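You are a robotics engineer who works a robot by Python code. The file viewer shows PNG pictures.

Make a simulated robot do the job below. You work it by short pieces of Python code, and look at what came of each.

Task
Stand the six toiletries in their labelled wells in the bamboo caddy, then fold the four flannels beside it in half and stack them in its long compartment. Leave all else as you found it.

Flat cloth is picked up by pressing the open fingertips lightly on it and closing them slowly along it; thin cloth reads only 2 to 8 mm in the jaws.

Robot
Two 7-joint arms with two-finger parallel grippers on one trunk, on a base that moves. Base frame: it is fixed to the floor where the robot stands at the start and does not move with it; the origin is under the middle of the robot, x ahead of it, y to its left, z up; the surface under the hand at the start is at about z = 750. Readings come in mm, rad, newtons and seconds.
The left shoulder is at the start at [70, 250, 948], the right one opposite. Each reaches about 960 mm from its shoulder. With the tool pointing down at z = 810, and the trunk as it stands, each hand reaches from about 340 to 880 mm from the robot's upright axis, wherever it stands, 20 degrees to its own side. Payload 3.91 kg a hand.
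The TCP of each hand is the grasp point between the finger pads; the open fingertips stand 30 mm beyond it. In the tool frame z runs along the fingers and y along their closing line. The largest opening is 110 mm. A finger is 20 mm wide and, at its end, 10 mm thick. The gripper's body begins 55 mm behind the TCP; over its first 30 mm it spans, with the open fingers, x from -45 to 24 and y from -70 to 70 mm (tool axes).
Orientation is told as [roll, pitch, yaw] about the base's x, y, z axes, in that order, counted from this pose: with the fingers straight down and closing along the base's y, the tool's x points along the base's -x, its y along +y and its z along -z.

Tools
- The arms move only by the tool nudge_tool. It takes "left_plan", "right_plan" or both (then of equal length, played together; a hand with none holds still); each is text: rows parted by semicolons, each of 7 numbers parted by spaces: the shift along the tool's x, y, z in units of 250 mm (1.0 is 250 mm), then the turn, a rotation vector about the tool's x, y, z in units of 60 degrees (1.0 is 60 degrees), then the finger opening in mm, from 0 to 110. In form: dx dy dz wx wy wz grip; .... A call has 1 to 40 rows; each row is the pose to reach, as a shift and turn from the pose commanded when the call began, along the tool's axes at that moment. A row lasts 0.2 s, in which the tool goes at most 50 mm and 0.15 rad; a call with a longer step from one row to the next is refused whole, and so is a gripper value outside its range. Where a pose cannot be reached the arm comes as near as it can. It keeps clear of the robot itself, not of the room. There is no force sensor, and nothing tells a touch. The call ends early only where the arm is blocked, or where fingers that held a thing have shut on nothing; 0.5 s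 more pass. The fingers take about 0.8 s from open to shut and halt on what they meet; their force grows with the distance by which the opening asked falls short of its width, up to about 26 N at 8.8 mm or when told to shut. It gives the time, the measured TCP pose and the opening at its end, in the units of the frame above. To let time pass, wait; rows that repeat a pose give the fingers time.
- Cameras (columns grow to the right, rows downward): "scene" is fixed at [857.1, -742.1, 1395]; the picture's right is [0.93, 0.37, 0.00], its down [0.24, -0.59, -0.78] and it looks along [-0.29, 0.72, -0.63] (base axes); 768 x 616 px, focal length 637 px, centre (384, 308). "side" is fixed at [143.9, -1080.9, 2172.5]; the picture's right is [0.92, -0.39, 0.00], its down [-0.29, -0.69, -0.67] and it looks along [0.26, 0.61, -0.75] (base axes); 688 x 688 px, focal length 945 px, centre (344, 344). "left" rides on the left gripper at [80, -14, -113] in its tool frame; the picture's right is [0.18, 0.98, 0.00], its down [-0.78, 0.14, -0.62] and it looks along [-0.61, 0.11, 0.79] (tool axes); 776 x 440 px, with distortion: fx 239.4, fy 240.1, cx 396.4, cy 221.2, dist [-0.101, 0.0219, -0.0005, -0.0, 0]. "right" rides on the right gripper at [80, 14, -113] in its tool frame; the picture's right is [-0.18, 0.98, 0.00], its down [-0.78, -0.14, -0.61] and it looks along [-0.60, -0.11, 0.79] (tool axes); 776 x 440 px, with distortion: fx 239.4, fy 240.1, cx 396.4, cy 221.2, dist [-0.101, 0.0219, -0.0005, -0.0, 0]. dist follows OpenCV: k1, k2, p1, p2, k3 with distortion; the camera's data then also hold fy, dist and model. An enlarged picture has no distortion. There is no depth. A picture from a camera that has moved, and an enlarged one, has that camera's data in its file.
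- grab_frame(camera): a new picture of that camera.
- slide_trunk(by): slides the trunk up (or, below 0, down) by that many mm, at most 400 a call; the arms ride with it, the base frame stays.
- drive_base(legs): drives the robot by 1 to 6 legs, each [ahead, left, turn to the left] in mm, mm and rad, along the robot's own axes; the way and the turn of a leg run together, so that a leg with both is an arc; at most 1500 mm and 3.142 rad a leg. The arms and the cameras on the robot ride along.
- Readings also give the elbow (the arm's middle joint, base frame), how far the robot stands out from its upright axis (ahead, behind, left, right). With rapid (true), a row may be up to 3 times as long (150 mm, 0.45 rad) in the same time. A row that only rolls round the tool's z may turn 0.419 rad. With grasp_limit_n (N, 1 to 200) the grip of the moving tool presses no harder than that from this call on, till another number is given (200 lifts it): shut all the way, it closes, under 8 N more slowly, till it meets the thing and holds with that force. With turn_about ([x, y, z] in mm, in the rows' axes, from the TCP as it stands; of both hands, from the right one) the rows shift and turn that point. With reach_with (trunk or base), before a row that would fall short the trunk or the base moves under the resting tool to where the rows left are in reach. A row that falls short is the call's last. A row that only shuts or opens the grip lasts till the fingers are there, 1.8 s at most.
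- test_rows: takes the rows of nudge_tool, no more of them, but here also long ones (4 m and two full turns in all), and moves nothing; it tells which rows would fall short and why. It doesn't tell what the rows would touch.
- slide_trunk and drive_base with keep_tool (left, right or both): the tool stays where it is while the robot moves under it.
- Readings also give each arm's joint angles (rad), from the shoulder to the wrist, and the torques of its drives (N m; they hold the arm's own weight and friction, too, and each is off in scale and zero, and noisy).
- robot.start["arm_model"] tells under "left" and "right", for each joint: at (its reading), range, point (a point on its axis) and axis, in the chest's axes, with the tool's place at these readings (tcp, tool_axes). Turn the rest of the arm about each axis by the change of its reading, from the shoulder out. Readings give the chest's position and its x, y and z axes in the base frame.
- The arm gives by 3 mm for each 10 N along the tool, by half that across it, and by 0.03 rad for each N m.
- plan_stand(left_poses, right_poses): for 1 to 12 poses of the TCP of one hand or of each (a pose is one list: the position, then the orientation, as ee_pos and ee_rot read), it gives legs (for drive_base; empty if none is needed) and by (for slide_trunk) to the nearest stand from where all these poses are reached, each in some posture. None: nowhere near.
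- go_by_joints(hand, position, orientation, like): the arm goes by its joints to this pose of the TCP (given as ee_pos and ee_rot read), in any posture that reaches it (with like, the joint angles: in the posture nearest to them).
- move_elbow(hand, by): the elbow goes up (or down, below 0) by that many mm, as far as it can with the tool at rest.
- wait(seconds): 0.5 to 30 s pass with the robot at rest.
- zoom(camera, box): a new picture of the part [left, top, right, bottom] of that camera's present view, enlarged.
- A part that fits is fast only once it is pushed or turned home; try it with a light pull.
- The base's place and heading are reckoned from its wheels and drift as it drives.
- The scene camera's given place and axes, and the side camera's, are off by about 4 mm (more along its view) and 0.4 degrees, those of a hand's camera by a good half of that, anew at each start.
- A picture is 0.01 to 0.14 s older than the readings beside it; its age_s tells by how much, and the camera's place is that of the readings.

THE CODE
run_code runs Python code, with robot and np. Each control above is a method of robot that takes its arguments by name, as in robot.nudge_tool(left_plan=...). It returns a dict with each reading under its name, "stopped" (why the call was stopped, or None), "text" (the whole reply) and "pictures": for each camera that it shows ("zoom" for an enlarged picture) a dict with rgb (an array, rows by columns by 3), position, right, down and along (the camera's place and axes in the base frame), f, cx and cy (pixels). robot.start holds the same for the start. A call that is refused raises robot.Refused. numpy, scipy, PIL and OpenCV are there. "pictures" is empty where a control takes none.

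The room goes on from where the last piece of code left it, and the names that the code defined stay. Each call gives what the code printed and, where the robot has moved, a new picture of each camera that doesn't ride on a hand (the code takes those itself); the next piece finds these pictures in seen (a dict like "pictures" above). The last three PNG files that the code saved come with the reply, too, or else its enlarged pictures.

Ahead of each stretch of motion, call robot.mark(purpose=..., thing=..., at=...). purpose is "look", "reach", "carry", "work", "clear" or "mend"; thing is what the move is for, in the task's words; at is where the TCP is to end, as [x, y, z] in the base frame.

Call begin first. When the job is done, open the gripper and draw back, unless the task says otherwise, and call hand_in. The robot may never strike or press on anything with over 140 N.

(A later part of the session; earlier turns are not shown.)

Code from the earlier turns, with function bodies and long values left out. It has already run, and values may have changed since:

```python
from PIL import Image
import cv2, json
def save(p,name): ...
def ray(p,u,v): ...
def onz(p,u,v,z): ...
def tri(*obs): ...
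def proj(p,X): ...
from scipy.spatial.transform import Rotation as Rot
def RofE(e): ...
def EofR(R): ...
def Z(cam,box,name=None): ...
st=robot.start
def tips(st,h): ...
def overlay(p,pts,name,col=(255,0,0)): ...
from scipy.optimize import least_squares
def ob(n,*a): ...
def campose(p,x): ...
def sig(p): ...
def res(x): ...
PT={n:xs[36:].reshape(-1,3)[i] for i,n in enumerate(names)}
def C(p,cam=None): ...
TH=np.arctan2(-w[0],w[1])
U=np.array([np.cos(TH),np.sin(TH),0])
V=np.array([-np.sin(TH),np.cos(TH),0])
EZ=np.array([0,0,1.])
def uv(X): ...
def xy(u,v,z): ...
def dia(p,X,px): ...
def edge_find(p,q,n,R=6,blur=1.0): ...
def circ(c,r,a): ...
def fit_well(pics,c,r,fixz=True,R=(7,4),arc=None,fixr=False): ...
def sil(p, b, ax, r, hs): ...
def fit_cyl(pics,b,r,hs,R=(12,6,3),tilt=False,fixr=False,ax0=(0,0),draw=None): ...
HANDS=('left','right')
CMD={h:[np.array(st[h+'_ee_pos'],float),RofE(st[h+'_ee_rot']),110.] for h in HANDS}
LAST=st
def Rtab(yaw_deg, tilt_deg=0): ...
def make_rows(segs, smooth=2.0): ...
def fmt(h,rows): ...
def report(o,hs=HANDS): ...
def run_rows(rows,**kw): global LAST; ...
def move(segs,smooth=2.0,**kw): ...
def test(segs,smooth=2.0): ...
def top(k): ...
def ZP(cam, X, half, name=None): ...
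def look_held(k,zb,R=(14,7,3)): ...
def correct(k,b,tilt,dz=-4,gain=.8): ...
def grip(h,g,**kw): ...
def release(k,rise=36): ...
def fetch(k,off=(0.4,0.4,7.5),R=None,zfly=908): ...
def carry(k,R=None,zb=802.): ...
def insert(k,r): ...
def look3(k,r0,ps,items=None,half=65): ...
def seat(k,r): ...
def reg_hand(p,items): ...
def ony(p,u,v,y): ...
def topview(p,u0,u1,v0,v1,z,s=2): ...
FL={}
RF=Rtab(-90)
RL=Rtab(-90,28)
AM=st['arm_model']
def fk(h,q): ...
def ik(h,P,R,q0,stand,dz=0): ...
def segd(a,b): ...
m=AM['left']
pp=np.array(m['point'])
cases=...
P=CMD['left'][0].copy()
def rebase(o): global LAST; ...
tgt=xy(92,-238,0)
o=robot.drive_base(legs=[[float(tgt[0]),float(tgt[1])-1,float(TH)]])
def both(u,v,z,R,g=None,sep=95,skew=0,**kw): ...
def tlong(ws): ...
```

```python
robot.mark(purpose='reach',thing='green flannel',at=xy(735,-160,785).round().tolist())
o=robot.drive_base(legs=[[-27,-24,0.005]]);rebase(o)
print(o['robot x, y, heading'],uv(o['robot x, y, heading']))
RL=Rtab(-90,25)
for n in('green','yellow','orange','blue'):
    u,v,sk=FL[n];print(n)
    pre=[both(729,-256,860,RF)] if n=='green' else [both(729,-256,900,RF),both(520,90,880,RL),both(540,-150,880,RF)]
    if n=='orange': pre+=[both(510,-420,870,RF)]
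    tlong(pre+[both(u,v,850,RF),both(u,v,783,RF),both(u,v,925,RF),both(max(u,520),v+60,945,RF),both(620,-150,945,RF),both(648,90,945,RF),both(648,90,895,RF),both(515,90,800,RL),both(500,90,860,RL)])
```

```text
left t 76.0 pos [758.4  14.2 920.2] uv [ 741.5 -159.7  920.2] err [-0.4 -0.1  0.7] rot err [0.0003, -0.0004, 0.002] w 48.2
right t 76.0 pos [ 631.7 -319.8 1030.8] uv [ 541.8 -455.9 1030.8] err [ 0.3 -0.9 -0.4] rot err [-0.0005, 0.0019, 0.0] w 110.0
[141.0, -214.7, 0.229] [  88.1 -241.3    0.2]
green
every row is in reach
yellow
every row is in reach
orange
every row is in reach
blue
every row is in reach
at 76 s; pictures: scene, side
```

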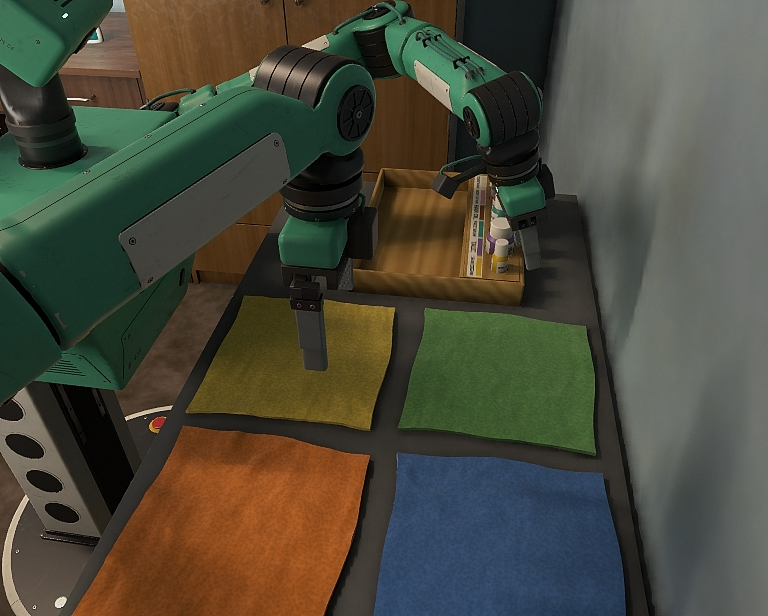

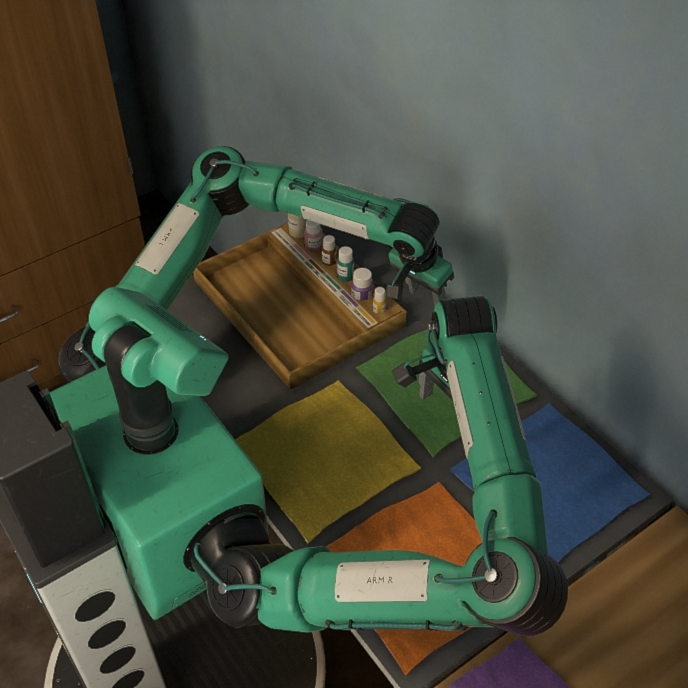

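```python
GO=50
def pinch_pts(n,z,sep=95,off=None):
    u,v,sk=FL[n];d={}
    for h,s in(('left',1),('right',-1)):
        p=xy(u-1+s*sep*sk,v+s*sep,z)
        if off is not None:p=p+off[h]
        d[h]=p
    return d
n='green';pp_=pinch_pts(n,806)
robot.mark(purpose='reach',thing='green flannel',at=pinch_pts(n,785)['left'].round().tolist())
segs=[{h:(pp_[h]+[0,0,45]-(V*12 if h=='right' else 0),RF,GO) for h in HANDS},dict(v=25,**{h:(pp_[h],RF,GO) for h in HANDS})]
t=test(segs);assert 'every row' in t['text']
o=move(segs)
print(o['left_elbow'],o['right_elbow'],o['chest position'])
def tipviews(o,tag='t'):
    out={}
    for h in HANDS:
        X=np.array(o[h+'_ee_pos'])-[0,0,25];ims=[]
        for cam,half in(('scene',52),('side',58)):
            p=ZP(cam,X,half);out[h,cam]=p;im=np.ascontiguousarray(p['rgb']).astype(np.uint8).copy()
            for q in proj(p,tips(o,h)): cv2.circle(im,(int(round(q[0])),int(round(q[1]))),2,(255,0,0),-1)
            ims.append(im[:616]);print(h,cam,proj(p,tips(o,h))[[0,1,4,5]].round().tolist())
        Image.fromarray(np.concatenate(ims,1)).save(f'{tag}_{h}.png')
    return out
TV=tipviews(o)
HL=C(robot.grab_frame(camera='left')['pictures']['left'],'left');HR=C(robot.grab_frame(camera='right')['pictures']['right'],'right')
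Image.fromarray(np.concatenate([HL['rgb'],HR['rgb']],0).astype(np.uint8)).save('hands.png')
```

```text
18 rows: every row is in reach
left t 80.8 pos [750.6  11.8 807. ] uv [ 733.4 -160.3  807. ] err [-0.6  0.2  1. ] rot err [0.0019, 0.0005, 0.0069] w 51.0
right t 80.8 pos [ 782.3 -177.1  806.5] uv [ 721.  -351.4  806.5] err [-1.5 -1.2  0.5] rot err [0.0019, 0.0005, 0.0009] w 50.4
[480.0, 268.1, 1001.9] [621.9, -489.0, 1127.1] [146.4, -214.7, 947.0]
left scene [[280.0, 342.0], [281.0, 292.0], [483.0, 359.0], [481.0, 309.0]]
left side [[302.0, 408.0], [264.0, 372.0], [421.0, 340.0], [382.0, 304.0]]
right scene [[262.0, 347.0], [266.0, 279.0], [499.0, 372.0], [498.0, 303.0]]
right side [[304.0, 410.0], [262.0, 368.0], [426.0, 334.0], [384.0, 294.0]]
at 81 s; pictures: scene, side, t_left.png, t_right.png, hands.png
```

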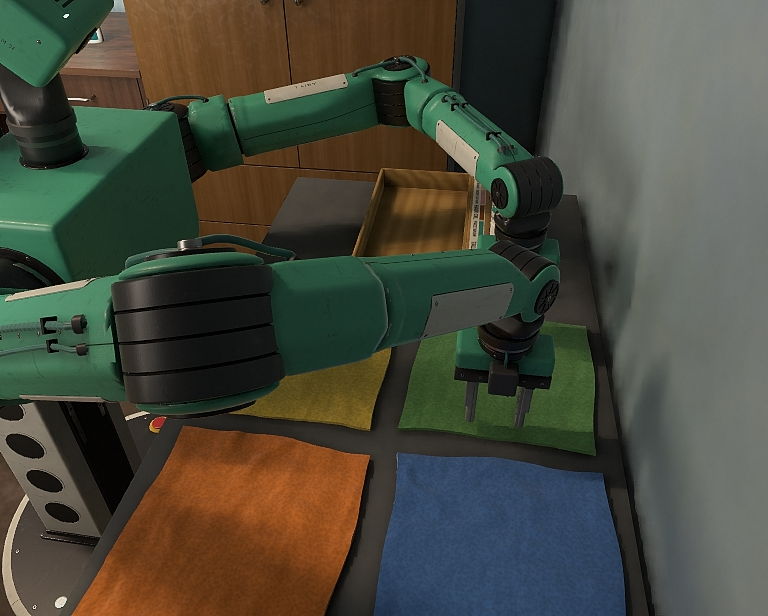

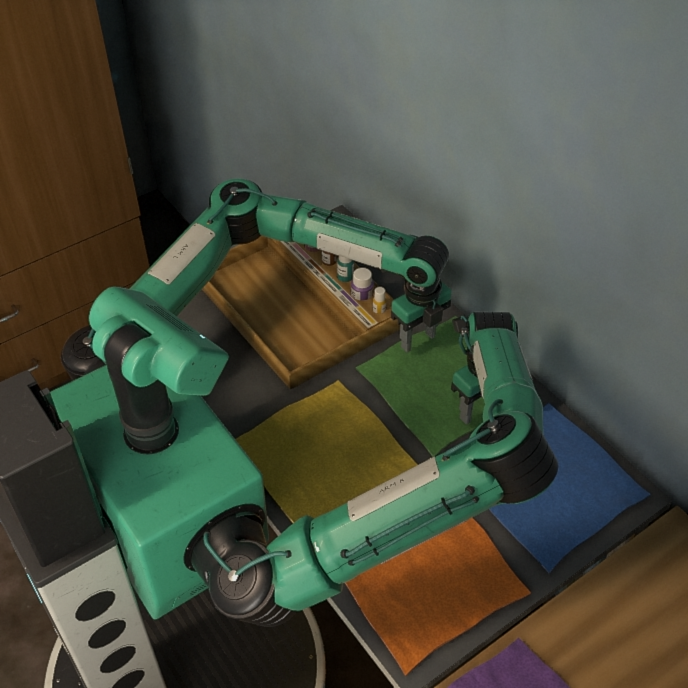

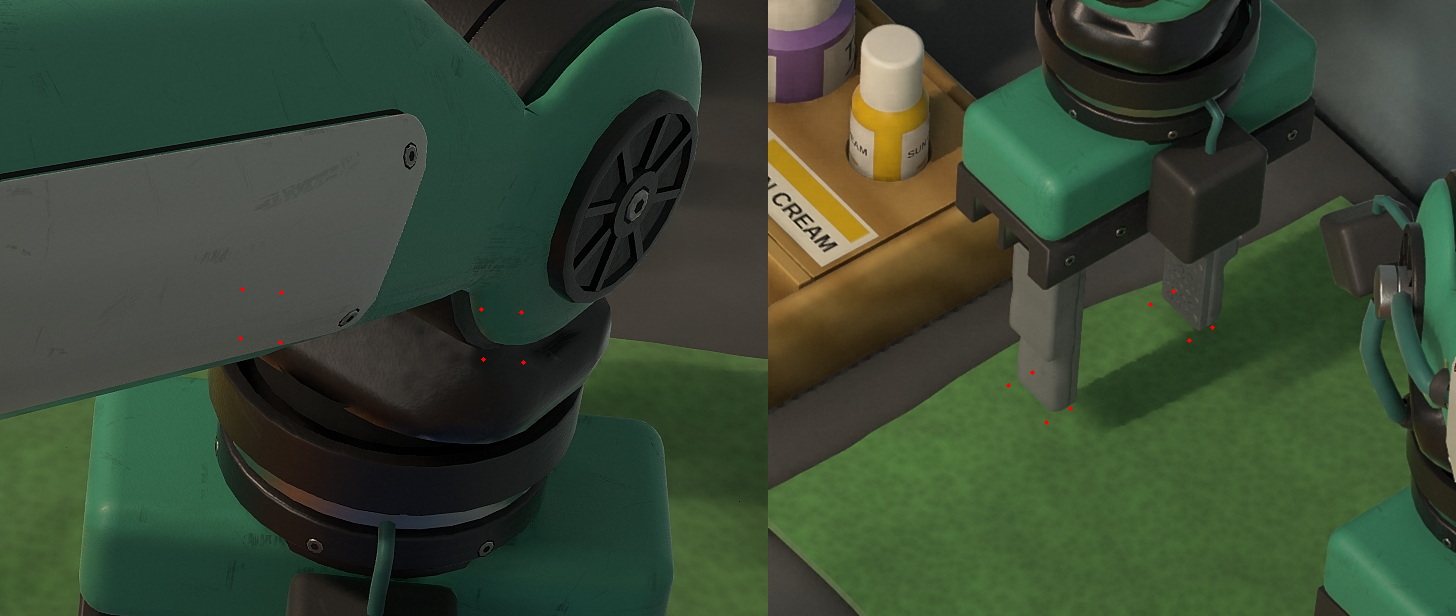

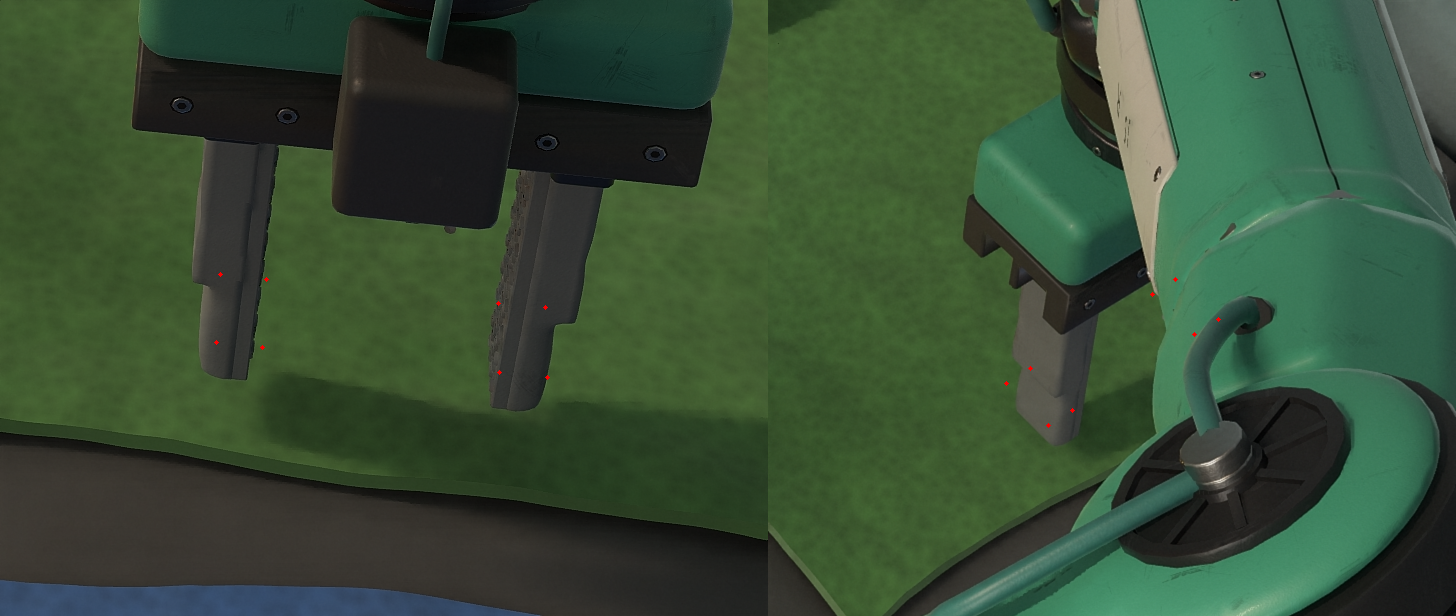

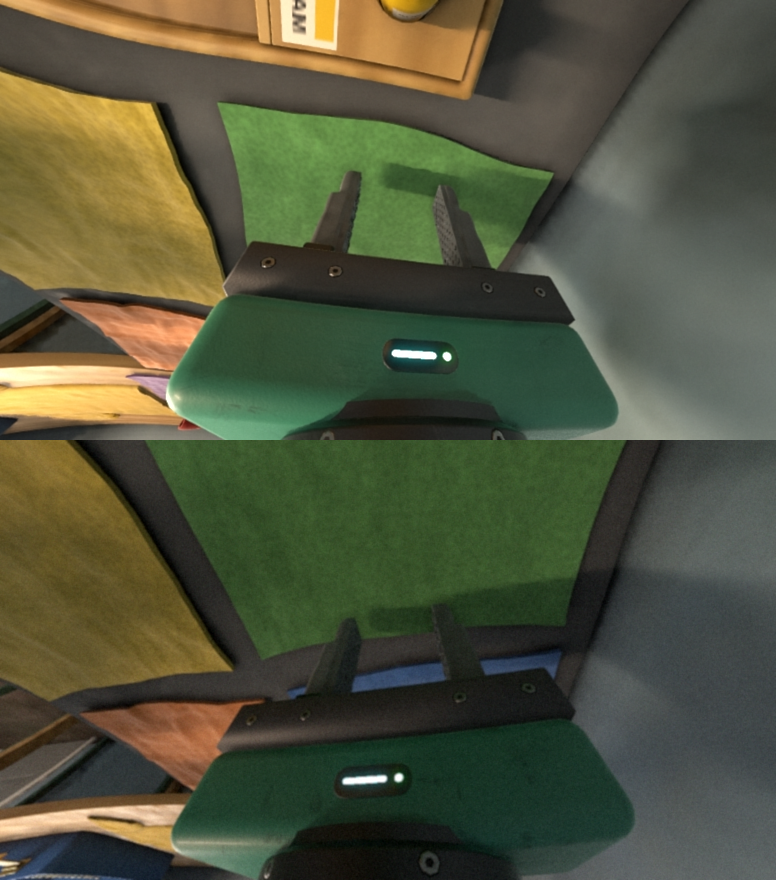

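```python
hl=C(Z('left',[130,10,590,270]));hr=C(Z('right',[180,80,600,318]))
CN=['G1','G2','G3','G4','Y2','Y3','B1','B2','O2']
for p,nm in((hl,'hl.png'),(hr,'hr.png')):
    overlay(p,np.array([PT[c] for c in CN]),nm);print({c:proj(p,PT[c])[0].round().tolist() for c in CN})
```

```text
{'G1': [160.0, 171.0], 'G2': [705.0, 297.0], 'G3': [528.0, 534.0], 'G4': [239.0, 501.0], 'Y2': [37.0, 164.0], 'Y3': [196.0, 503.0], 'B1': [253.0, 526.0], 'B2': [523.0, 548.0], 'O2': [215.0, 529.0]}
{'G1': [-704.0, -1165.0], 'G2': [1568.0, -2409.0], 'G3': [683.0, 204.0], 'G4': [176.0, 266.0], 'Y2': [-837.0, -897.0], 'Y3': [123.0, 286.0], 'B1': [220.0, 318.0], 'B2': [679.0, 252.0], 'O2': [175.0, 337.0]}
at 81 s; pictures: hl.png, hr.png
```

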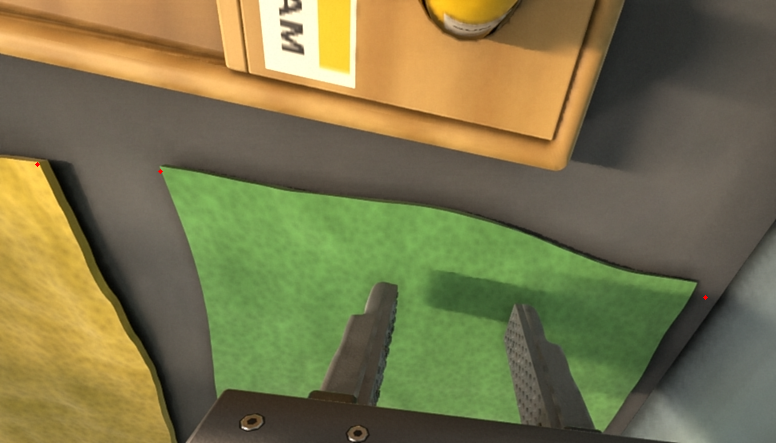

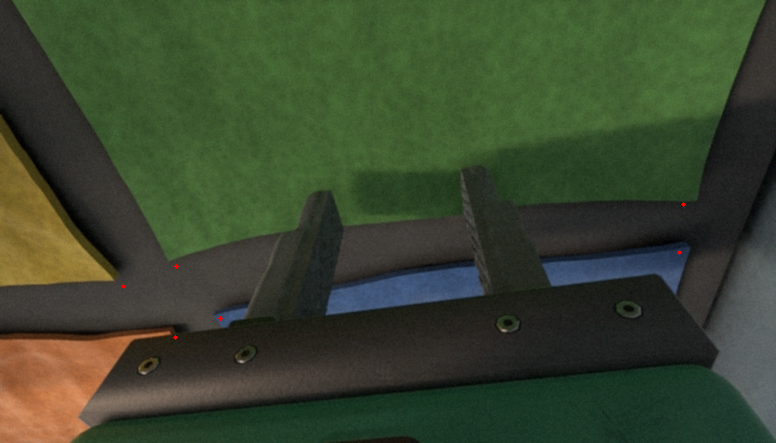

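```python
def tool_off(h,hp,hobs,fobs,o=None):
    o=o or LAST;P0=np.array(o[h+'_ee_pos']);Rt=RofE(o[h+'_ee_rot']);w=o[h+'_gripper_width']/2
    def f(x):
        Q=Rot.from_rotvec(x[3:]).as_matrix();q=dict(hp);q['position']=P0+x[:3]+Q@(hp['position']-P0)
        for n_ in('right','down','along'):q[n_]=Q@hp[n_]
        r=[]
        for X,u,v in hobs: r+=list((proj(q,PT[X] if isinstance(X,str) else X)[0]-(u,v))/1.5)
        for p,(tx,s),u,v in fobs: r+=list((proj(p,P0+x[:3]+Q@Rt@np.array([tx,s*w,30]))[0]-(u,v))/3)
        return np.r_[r,x[:3]/10,x[3:]/.008]
    s=least_squares(f,np.zeros(6),x_scale=[1,1,1,.003,.003,.003]);x=s.x
    tipoff=x[:3]+np.cross(x[3:],Rt[:,2]*30)
    print(h,'true-told at tips (u,v,z)',uv(tipoff),'rot(u,v,z)',uv(x[3:]).round(4).tolist(),'res',s.fun[:-6]);return tipoff,x[3:]
OL=tool_off('left',hl,[('G1',161,167),('G2',696,284),('Y2',39,160)],[(TV['left','side'],(-10,-1),307,398),(TV['left','side'],(-10,1),432,330)])
OR=tool_off('right',hr,[('G4',169,263),('G3',697,201),('Y3',116,281),('B1',215,315),('B2',688,246),('O2',172,332)],[(TV['right','scene'],(-10,-1),247,379),(TV['right','scene'],(-10,1),492,408)])
print(LAST['left_joint torques'],LAST['right_joint torques'])
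```

```text
left true-told at tips (u,v,z) [ 1.9 -1.6  5.7] rot(u,v,z) [0.0012, -0.0088, -0.0088] res [-0.6 -0.6  0.3  0.6  0.5  0.2  0.8 -0.1 -0.8 -0.3]
right true-told at tips (u,v,z) [-1.7 -5.5 -4.4] rot(u,v,z) [-0.0096, 0.0041, 0.0022] res [ 0.7 -1.6 -0.5 -1.6 -0.2  0.6  0.2  0.   1.4  1.4 -1.3  1.2  1.7  0.  -1.  -1.1]
[25.43, -0.91, 10.81, -0.08, 0.01, -0.08, 0.11] [35.71, -0.12, 8.39, -5.08, -0.19, 0.07, 0.34]
at 81 s; pictures: none, as the robot has not moved
```

```python
PL=CMD['left'][0]+U*(-1.3)+V*1;PR=CMD['right'][0]+U*4+V*5
PL[2]=755+30-5.7-1.0;PR[2]=755+30+4.4-0.5
RLf=Rot.from_rotvec(V*0.006).as_matrix()@RF
o=move([dict(left=(PL+[0,0,7],RLf,GO),right=(PR+[0,0,7],RF,GO),v=14),dict(left=(PL,None,GO),right=(PR,None,GO),v=5)],smooth=1)
print(o['left_joint torques'],o['right_joint torques'])
def handpics(name='hands.png',box=(250,110,550,280)):
    a=Z('left',box);b=Z('right',box);Image.fromarray(np.concatenate([a['rgb'],b['rgb']],0).astype(np.uint8)).save(name)
handpics()
s1=ZP('scene',PR-[0,0,25],52,'s1.png');s2=ZP('side',PL-[0,0,25],58,'s2.png')
```

```text
left t 82.1 pos [748.9  11.8 782. ] uv [ 731.7 -159.9  782. ] err [-0.8 -0.5  3.7] rot err [0.0014, -0.0058, 0.0069] w 48.8
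right t 82.1 pos [ 784.8 -170.7  790.2] uv [ 724.9 -345.8  790.2] err [-1.7 -0.6  1.3] rot err [0.0019, 0.0005, 0.0009] w 50.4
[22.43, -1.23, 8.8, 0.14, 0.0, -0.07, 0.06] [34.39, -1.13, 7.8, -4.26, -0.08, 0.12, 0.3]
at 82 s; pictures: scene, side, hands.png, s1.png, s2.png
```

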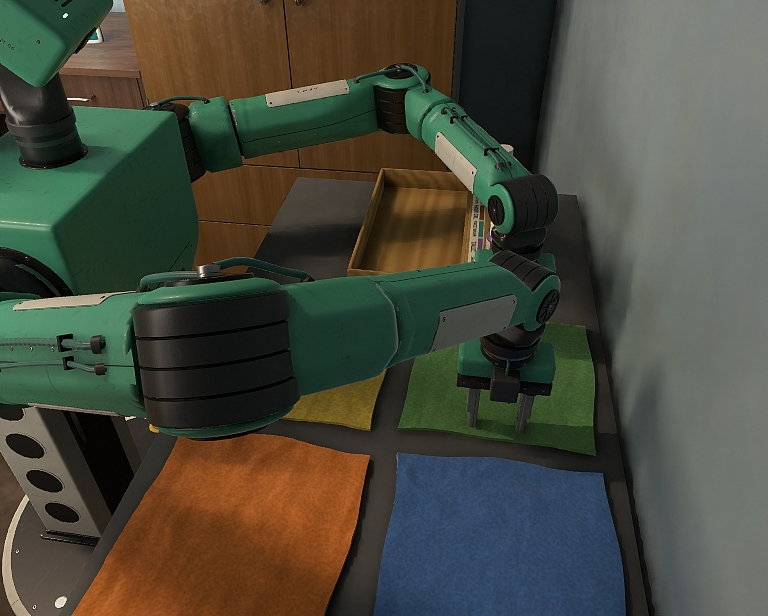

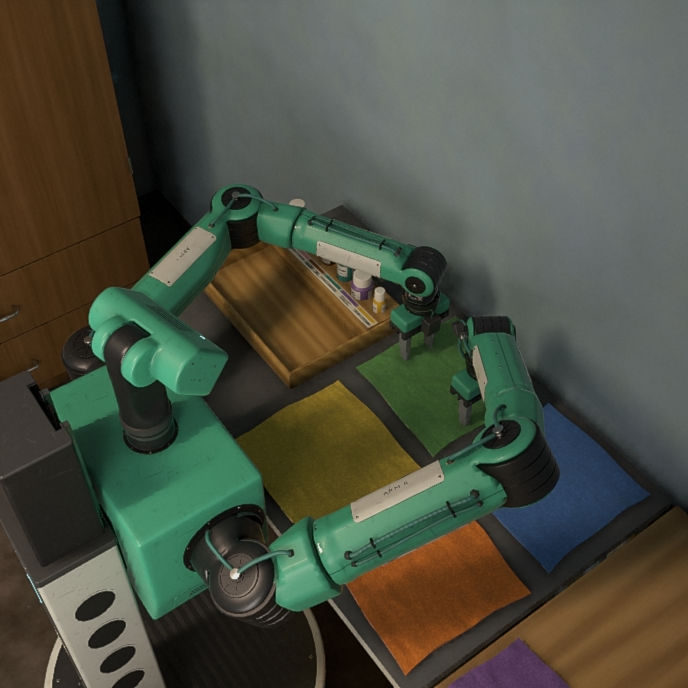

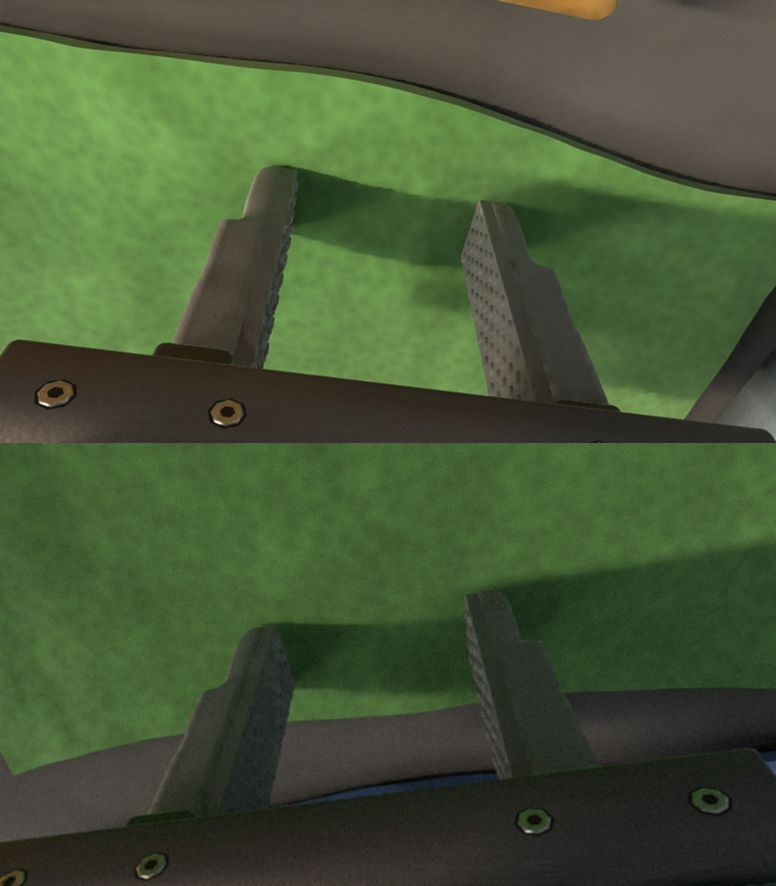

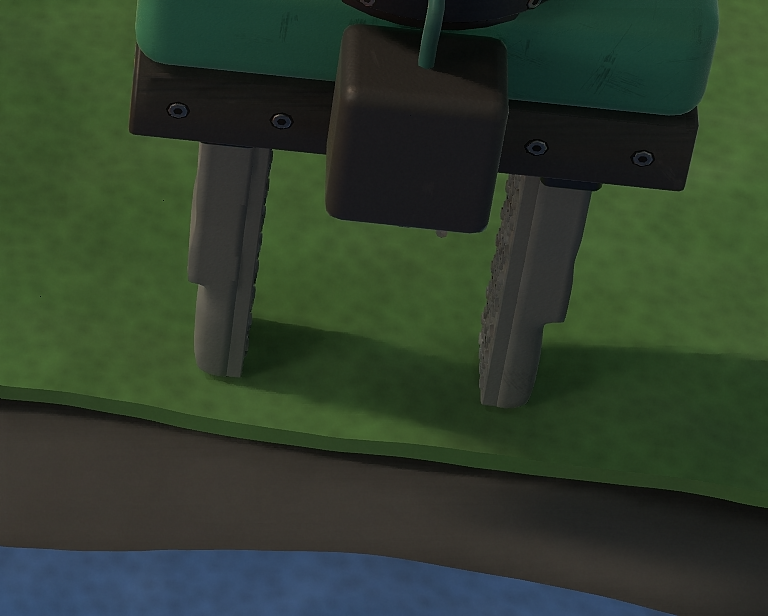

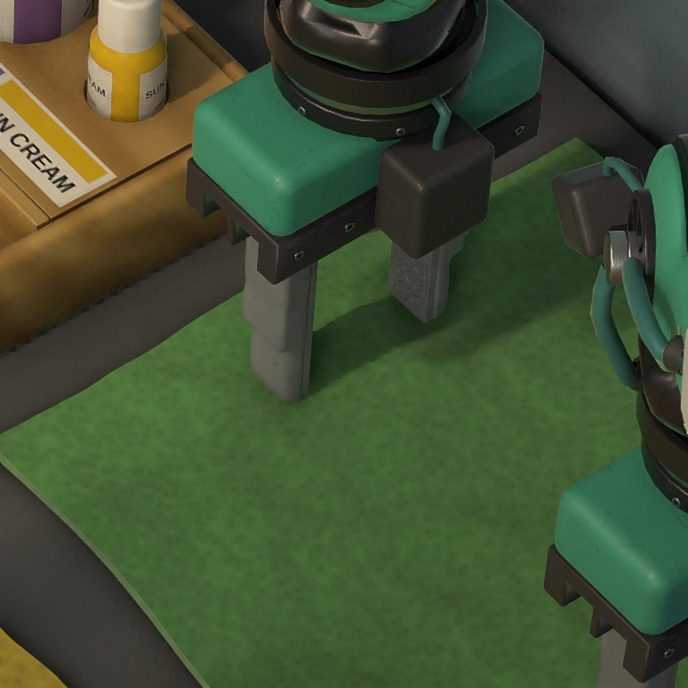

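```python
def slow_close(dz={'left':0,'right':0},gs=(44,38,32,26,20,14,0,0,0)):
    return run_rows({h:np.array([np.r_[CMD[h][0]+[0,0,dz[h]],0,0,0,CMD[h][2]]]*(1 if any(dz.values()) else 0)+[np.r_[CMD[h][0]+[0,0,dz[h]],0,0,0,g] for g in gs]) for h in HANDS},grasp_limit_n=200)
o=slow_close({'left':0.3,'right':-1.5})
handpics()
s1=ZP('scene',PR-[0,0,25],110,'s1.png');s2=ZP('side',xy(730,-255,770),100,'s2.png')
```

```text
left t 89.5 pos [749.1  11.7 782.4] uv [ 731.9 -160.   782.4] err [-0.6 -0.6  3.8] rot err [-0.0059, -0.0055, 0.0009] w 7.9
right t 89.5 pos [ 785.2 -170.7  789.7] uv [ 725.3 -345.8  789.7] err [-1.3 -0.6  2.3] rot err [0.0025, 0.0026, 0.0009] w 6.2
at 90 s; pictures: scene, side, hands.png, s1.png, s2.png
```

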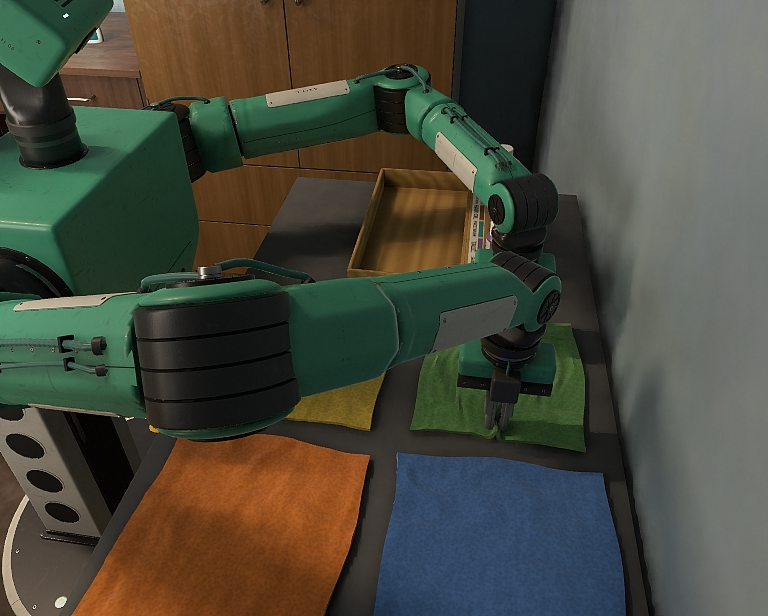

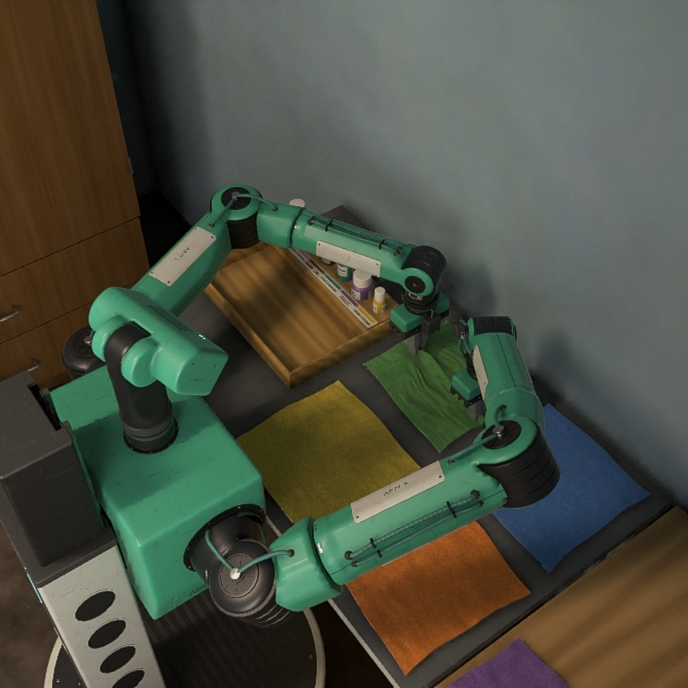

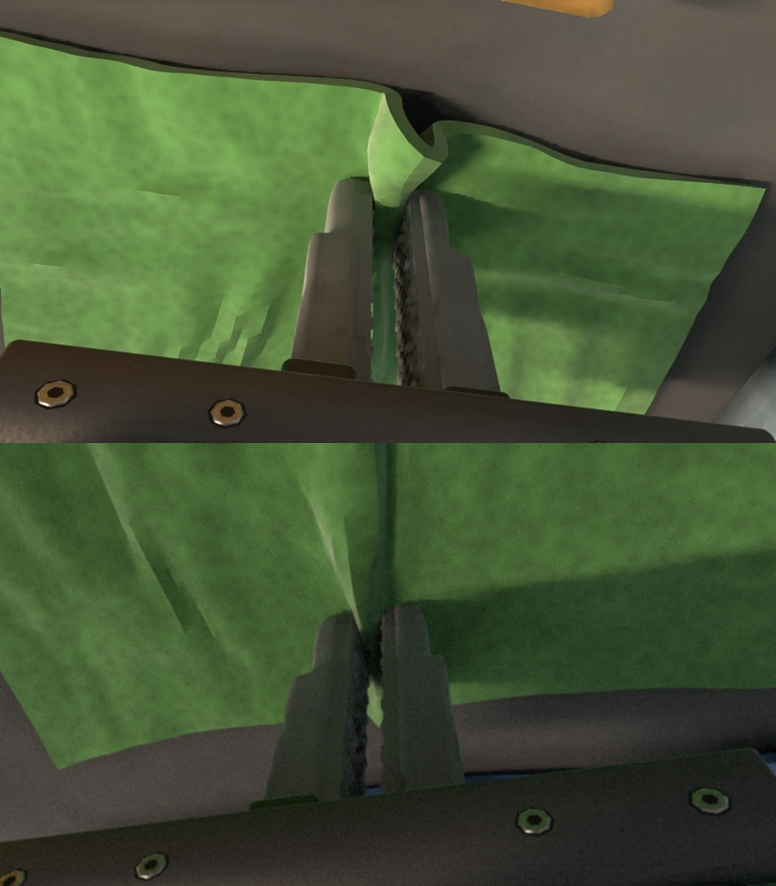

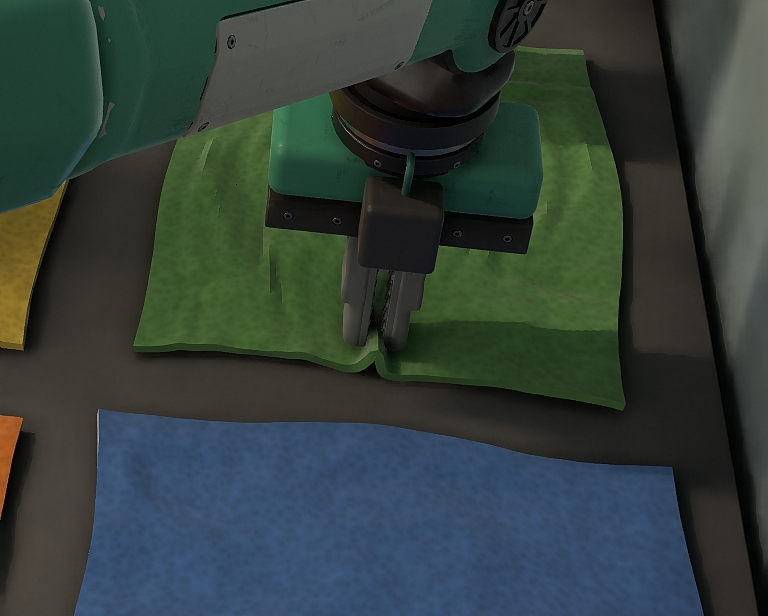

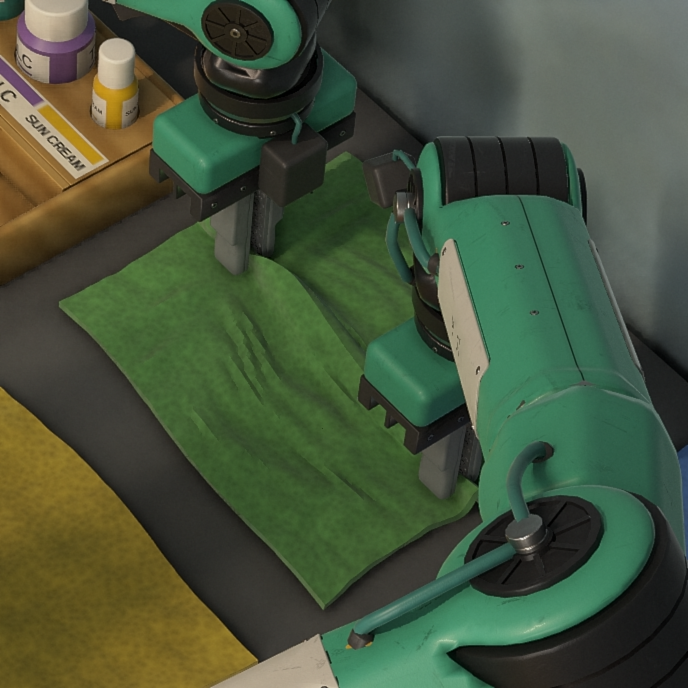

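```python
TOFF={'left':xy(1.9,-1.6,5.1)+[-0.6,0,1.0],'right':xy(-1.7,-5.5,-2.2)+[-1.4,-0.7,0.5]}   # true minus commanded
def tipsto(u,v,z,tilt=0,g=None,sep=95,skew=0,**kw):
    R=Rtab(-90,tilt);d=dict(kw)
    for h,s in(('left',1),('right',-1)): d[h]=(xy(u+s*skew*sep,v+s*sep,z)-R[:,2]*30-TOFF[h],R,g)
    return d
robot.mark(purpose='work',thing='green flannel',at=xy(715,-160,955).round().tolist())
o=move([tipsto(728.7,-256.4,790,skew=.054,v=14) if False else {**tipsto(728.7,-256.4,790,skew=.054),'v':14},{**tipsto(728,-256.4,870,skew=.03),'v':24},{**tipsto(712,-254,925),'v':26}])
handpics()
s1=ZP('scene',xy(712,-300,860),110,'s1.png');s2=ZP('side',xy(712,-255,860),100,'s2.png')
```

```text
left t 92.3 pos [727.    9.  950.3] uv [ 709.8 -157.6  950.3] err [-0.9 -0.3  1.4] rot err [0.0005, -0.0019, -0.0001] w 6.4
right t 92.3 pos [ 773.6 -170.7  957.5] uv [ 714.  -343.2  957.5] err [-1.2 -0.3  0.8] rot err [0.0018, 0.0056, 0.0029] w 5.7
at 93 s; pictures: scene, side, hands.png, s1.png, s2.png
```

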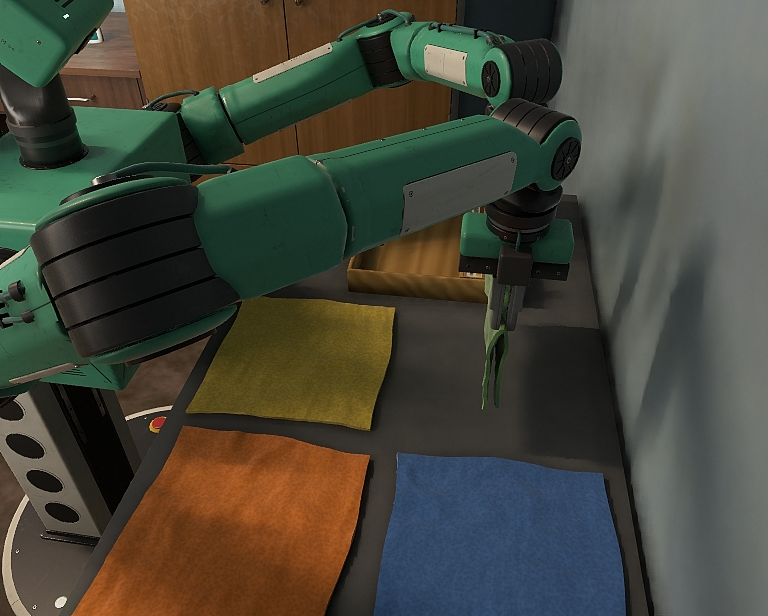

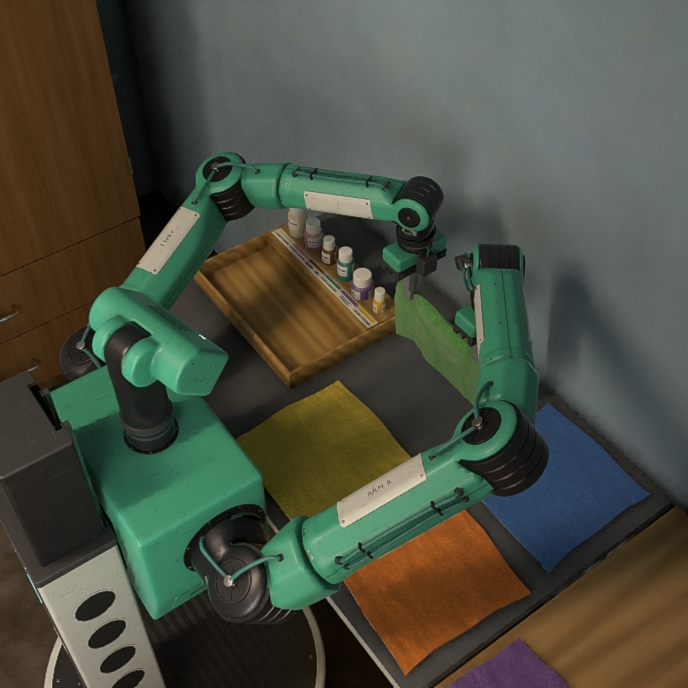

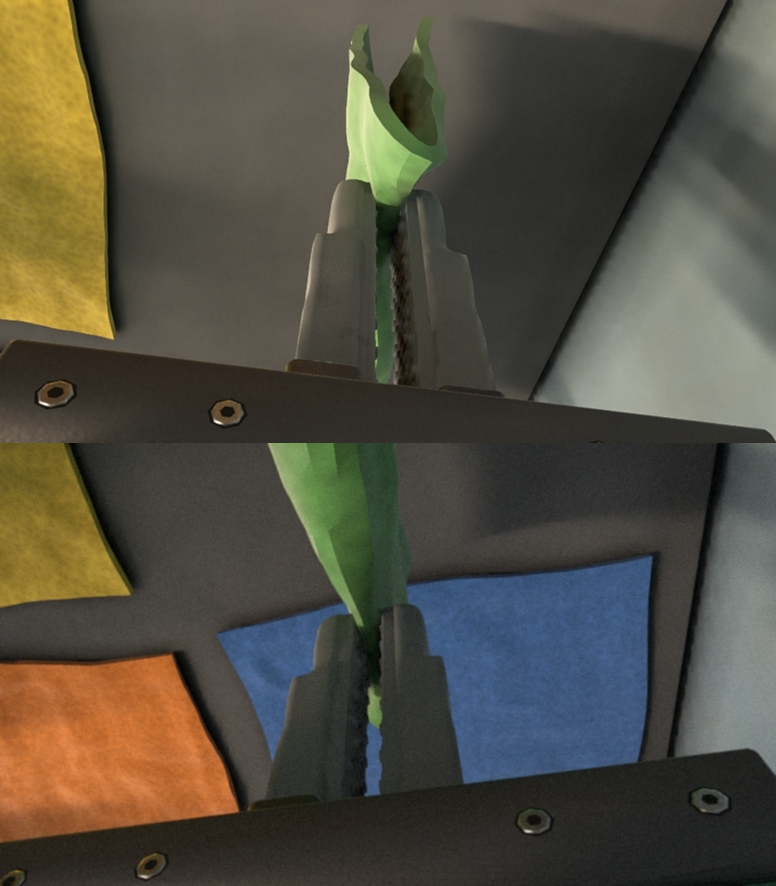

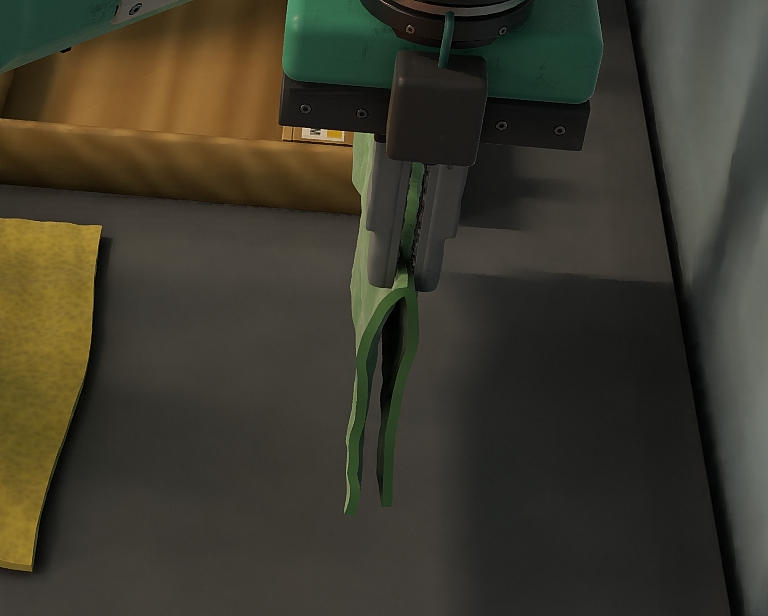

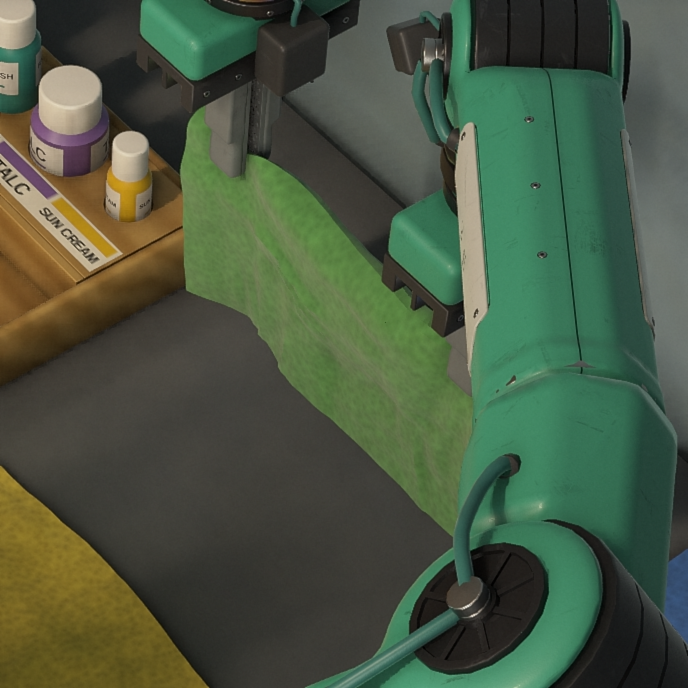

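```python
def onplane(p,u,v,n,c):
    o_,d=ray(p,u,v);return o_+d*(c-o_@n)/(d@n)
for q in[(349,513),(386,504),(402,292)]: print(uv(onplane(s1,*q,V,-378)))
for q in[(186,290),(250,318),(280,370),(380,470),(450,530),(195,110),(300,185)]: print(uv(onplane(s2,*q,U,704)))
print(uv(onz(s2,232,176,925)))
```

```text
[ 703.1 -378.   808. ]
[ 718.3 -378.   816.1]
[ 712.3 -378.   937.1]
[ 704.  -130.4  797.9]
[ 704.  -186.3  824.5]
[ 704.  -214.4  806.7]
[ 704.  -300.2  804.3]
[ 704.  -356.6  810.1]
[ 704.  -129.2  940.5]
[ 704.  -216.5  955.5]
[ 699.3 -168.3  925. ]
at 93 s; pictures: none, as the robot has not moved
```

```python
def W(u,v,z,tilt=0,g=None,sp=44,**kw):
    d=tipsto(u,v,z,tilt,g,**kw);d['v']=sp;return d
robot.mark(purpose='carry',thing='green flannel',at=xy(518,185,800).round().tolist())
segs=[W(668,-238,942,sp=28),W(632,-165,943,sp=34),W(632,55,938,sp=38),W(637,90,908,sp=22)]
t=test(segs,3);assert 'every row' in t['text']
o=move(segs,3)
print(o['left_elbow'],o['right_elbow'],o['chest position'])
TV=tipviews(o)
hl=C(Z('left',[100,0,700,340]));hr=C(Z('right',[100,0,700,340]))
Image.fromarray(np.concatenate([hl['rgb'],hr['rgb']],0).astype(np.uint8)).save('hands.png')
```

```text
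16 rows: every row is in reach
left t 97.6 pos [574.6 325.2 933.3] uv [633.8 185.1 933.3] err [-1.6 -1.8  1.4] rot err [0.0009, -0.0039, -0.0001] w 6.4
right t 97.6 pos [622.  147.  939.8] uv [639.1   0.8 939.8] err [-1.  -0.3  0.1] rot err [-0.0019, -0.0005, 0.0049] w 5.7
[237.0, 431.1, 1006.9] [557.1, -221.1, 1112.1] [145.1, -213.0, 947.0]
left scene [[370.0, 337.0], [374.0, 310.0], [391.0, 338.0], [395.0, 311.0]]
left side [[353.0, 377.0], [321.0, 346.0], [368.0, 370.0], [336.0, 339.0]]
right scene [[368.0, 340.0], [373.0, 305.0], [390.0, 342.0], [394.0, 307.0]]
right side [[353.0, 376.0], [317.0, 342.0], [367.0, 369.0], [331.0, 335.0]]
at 98 s; pictures: scene, side, t_left.png, t_right.png, hands.png
```

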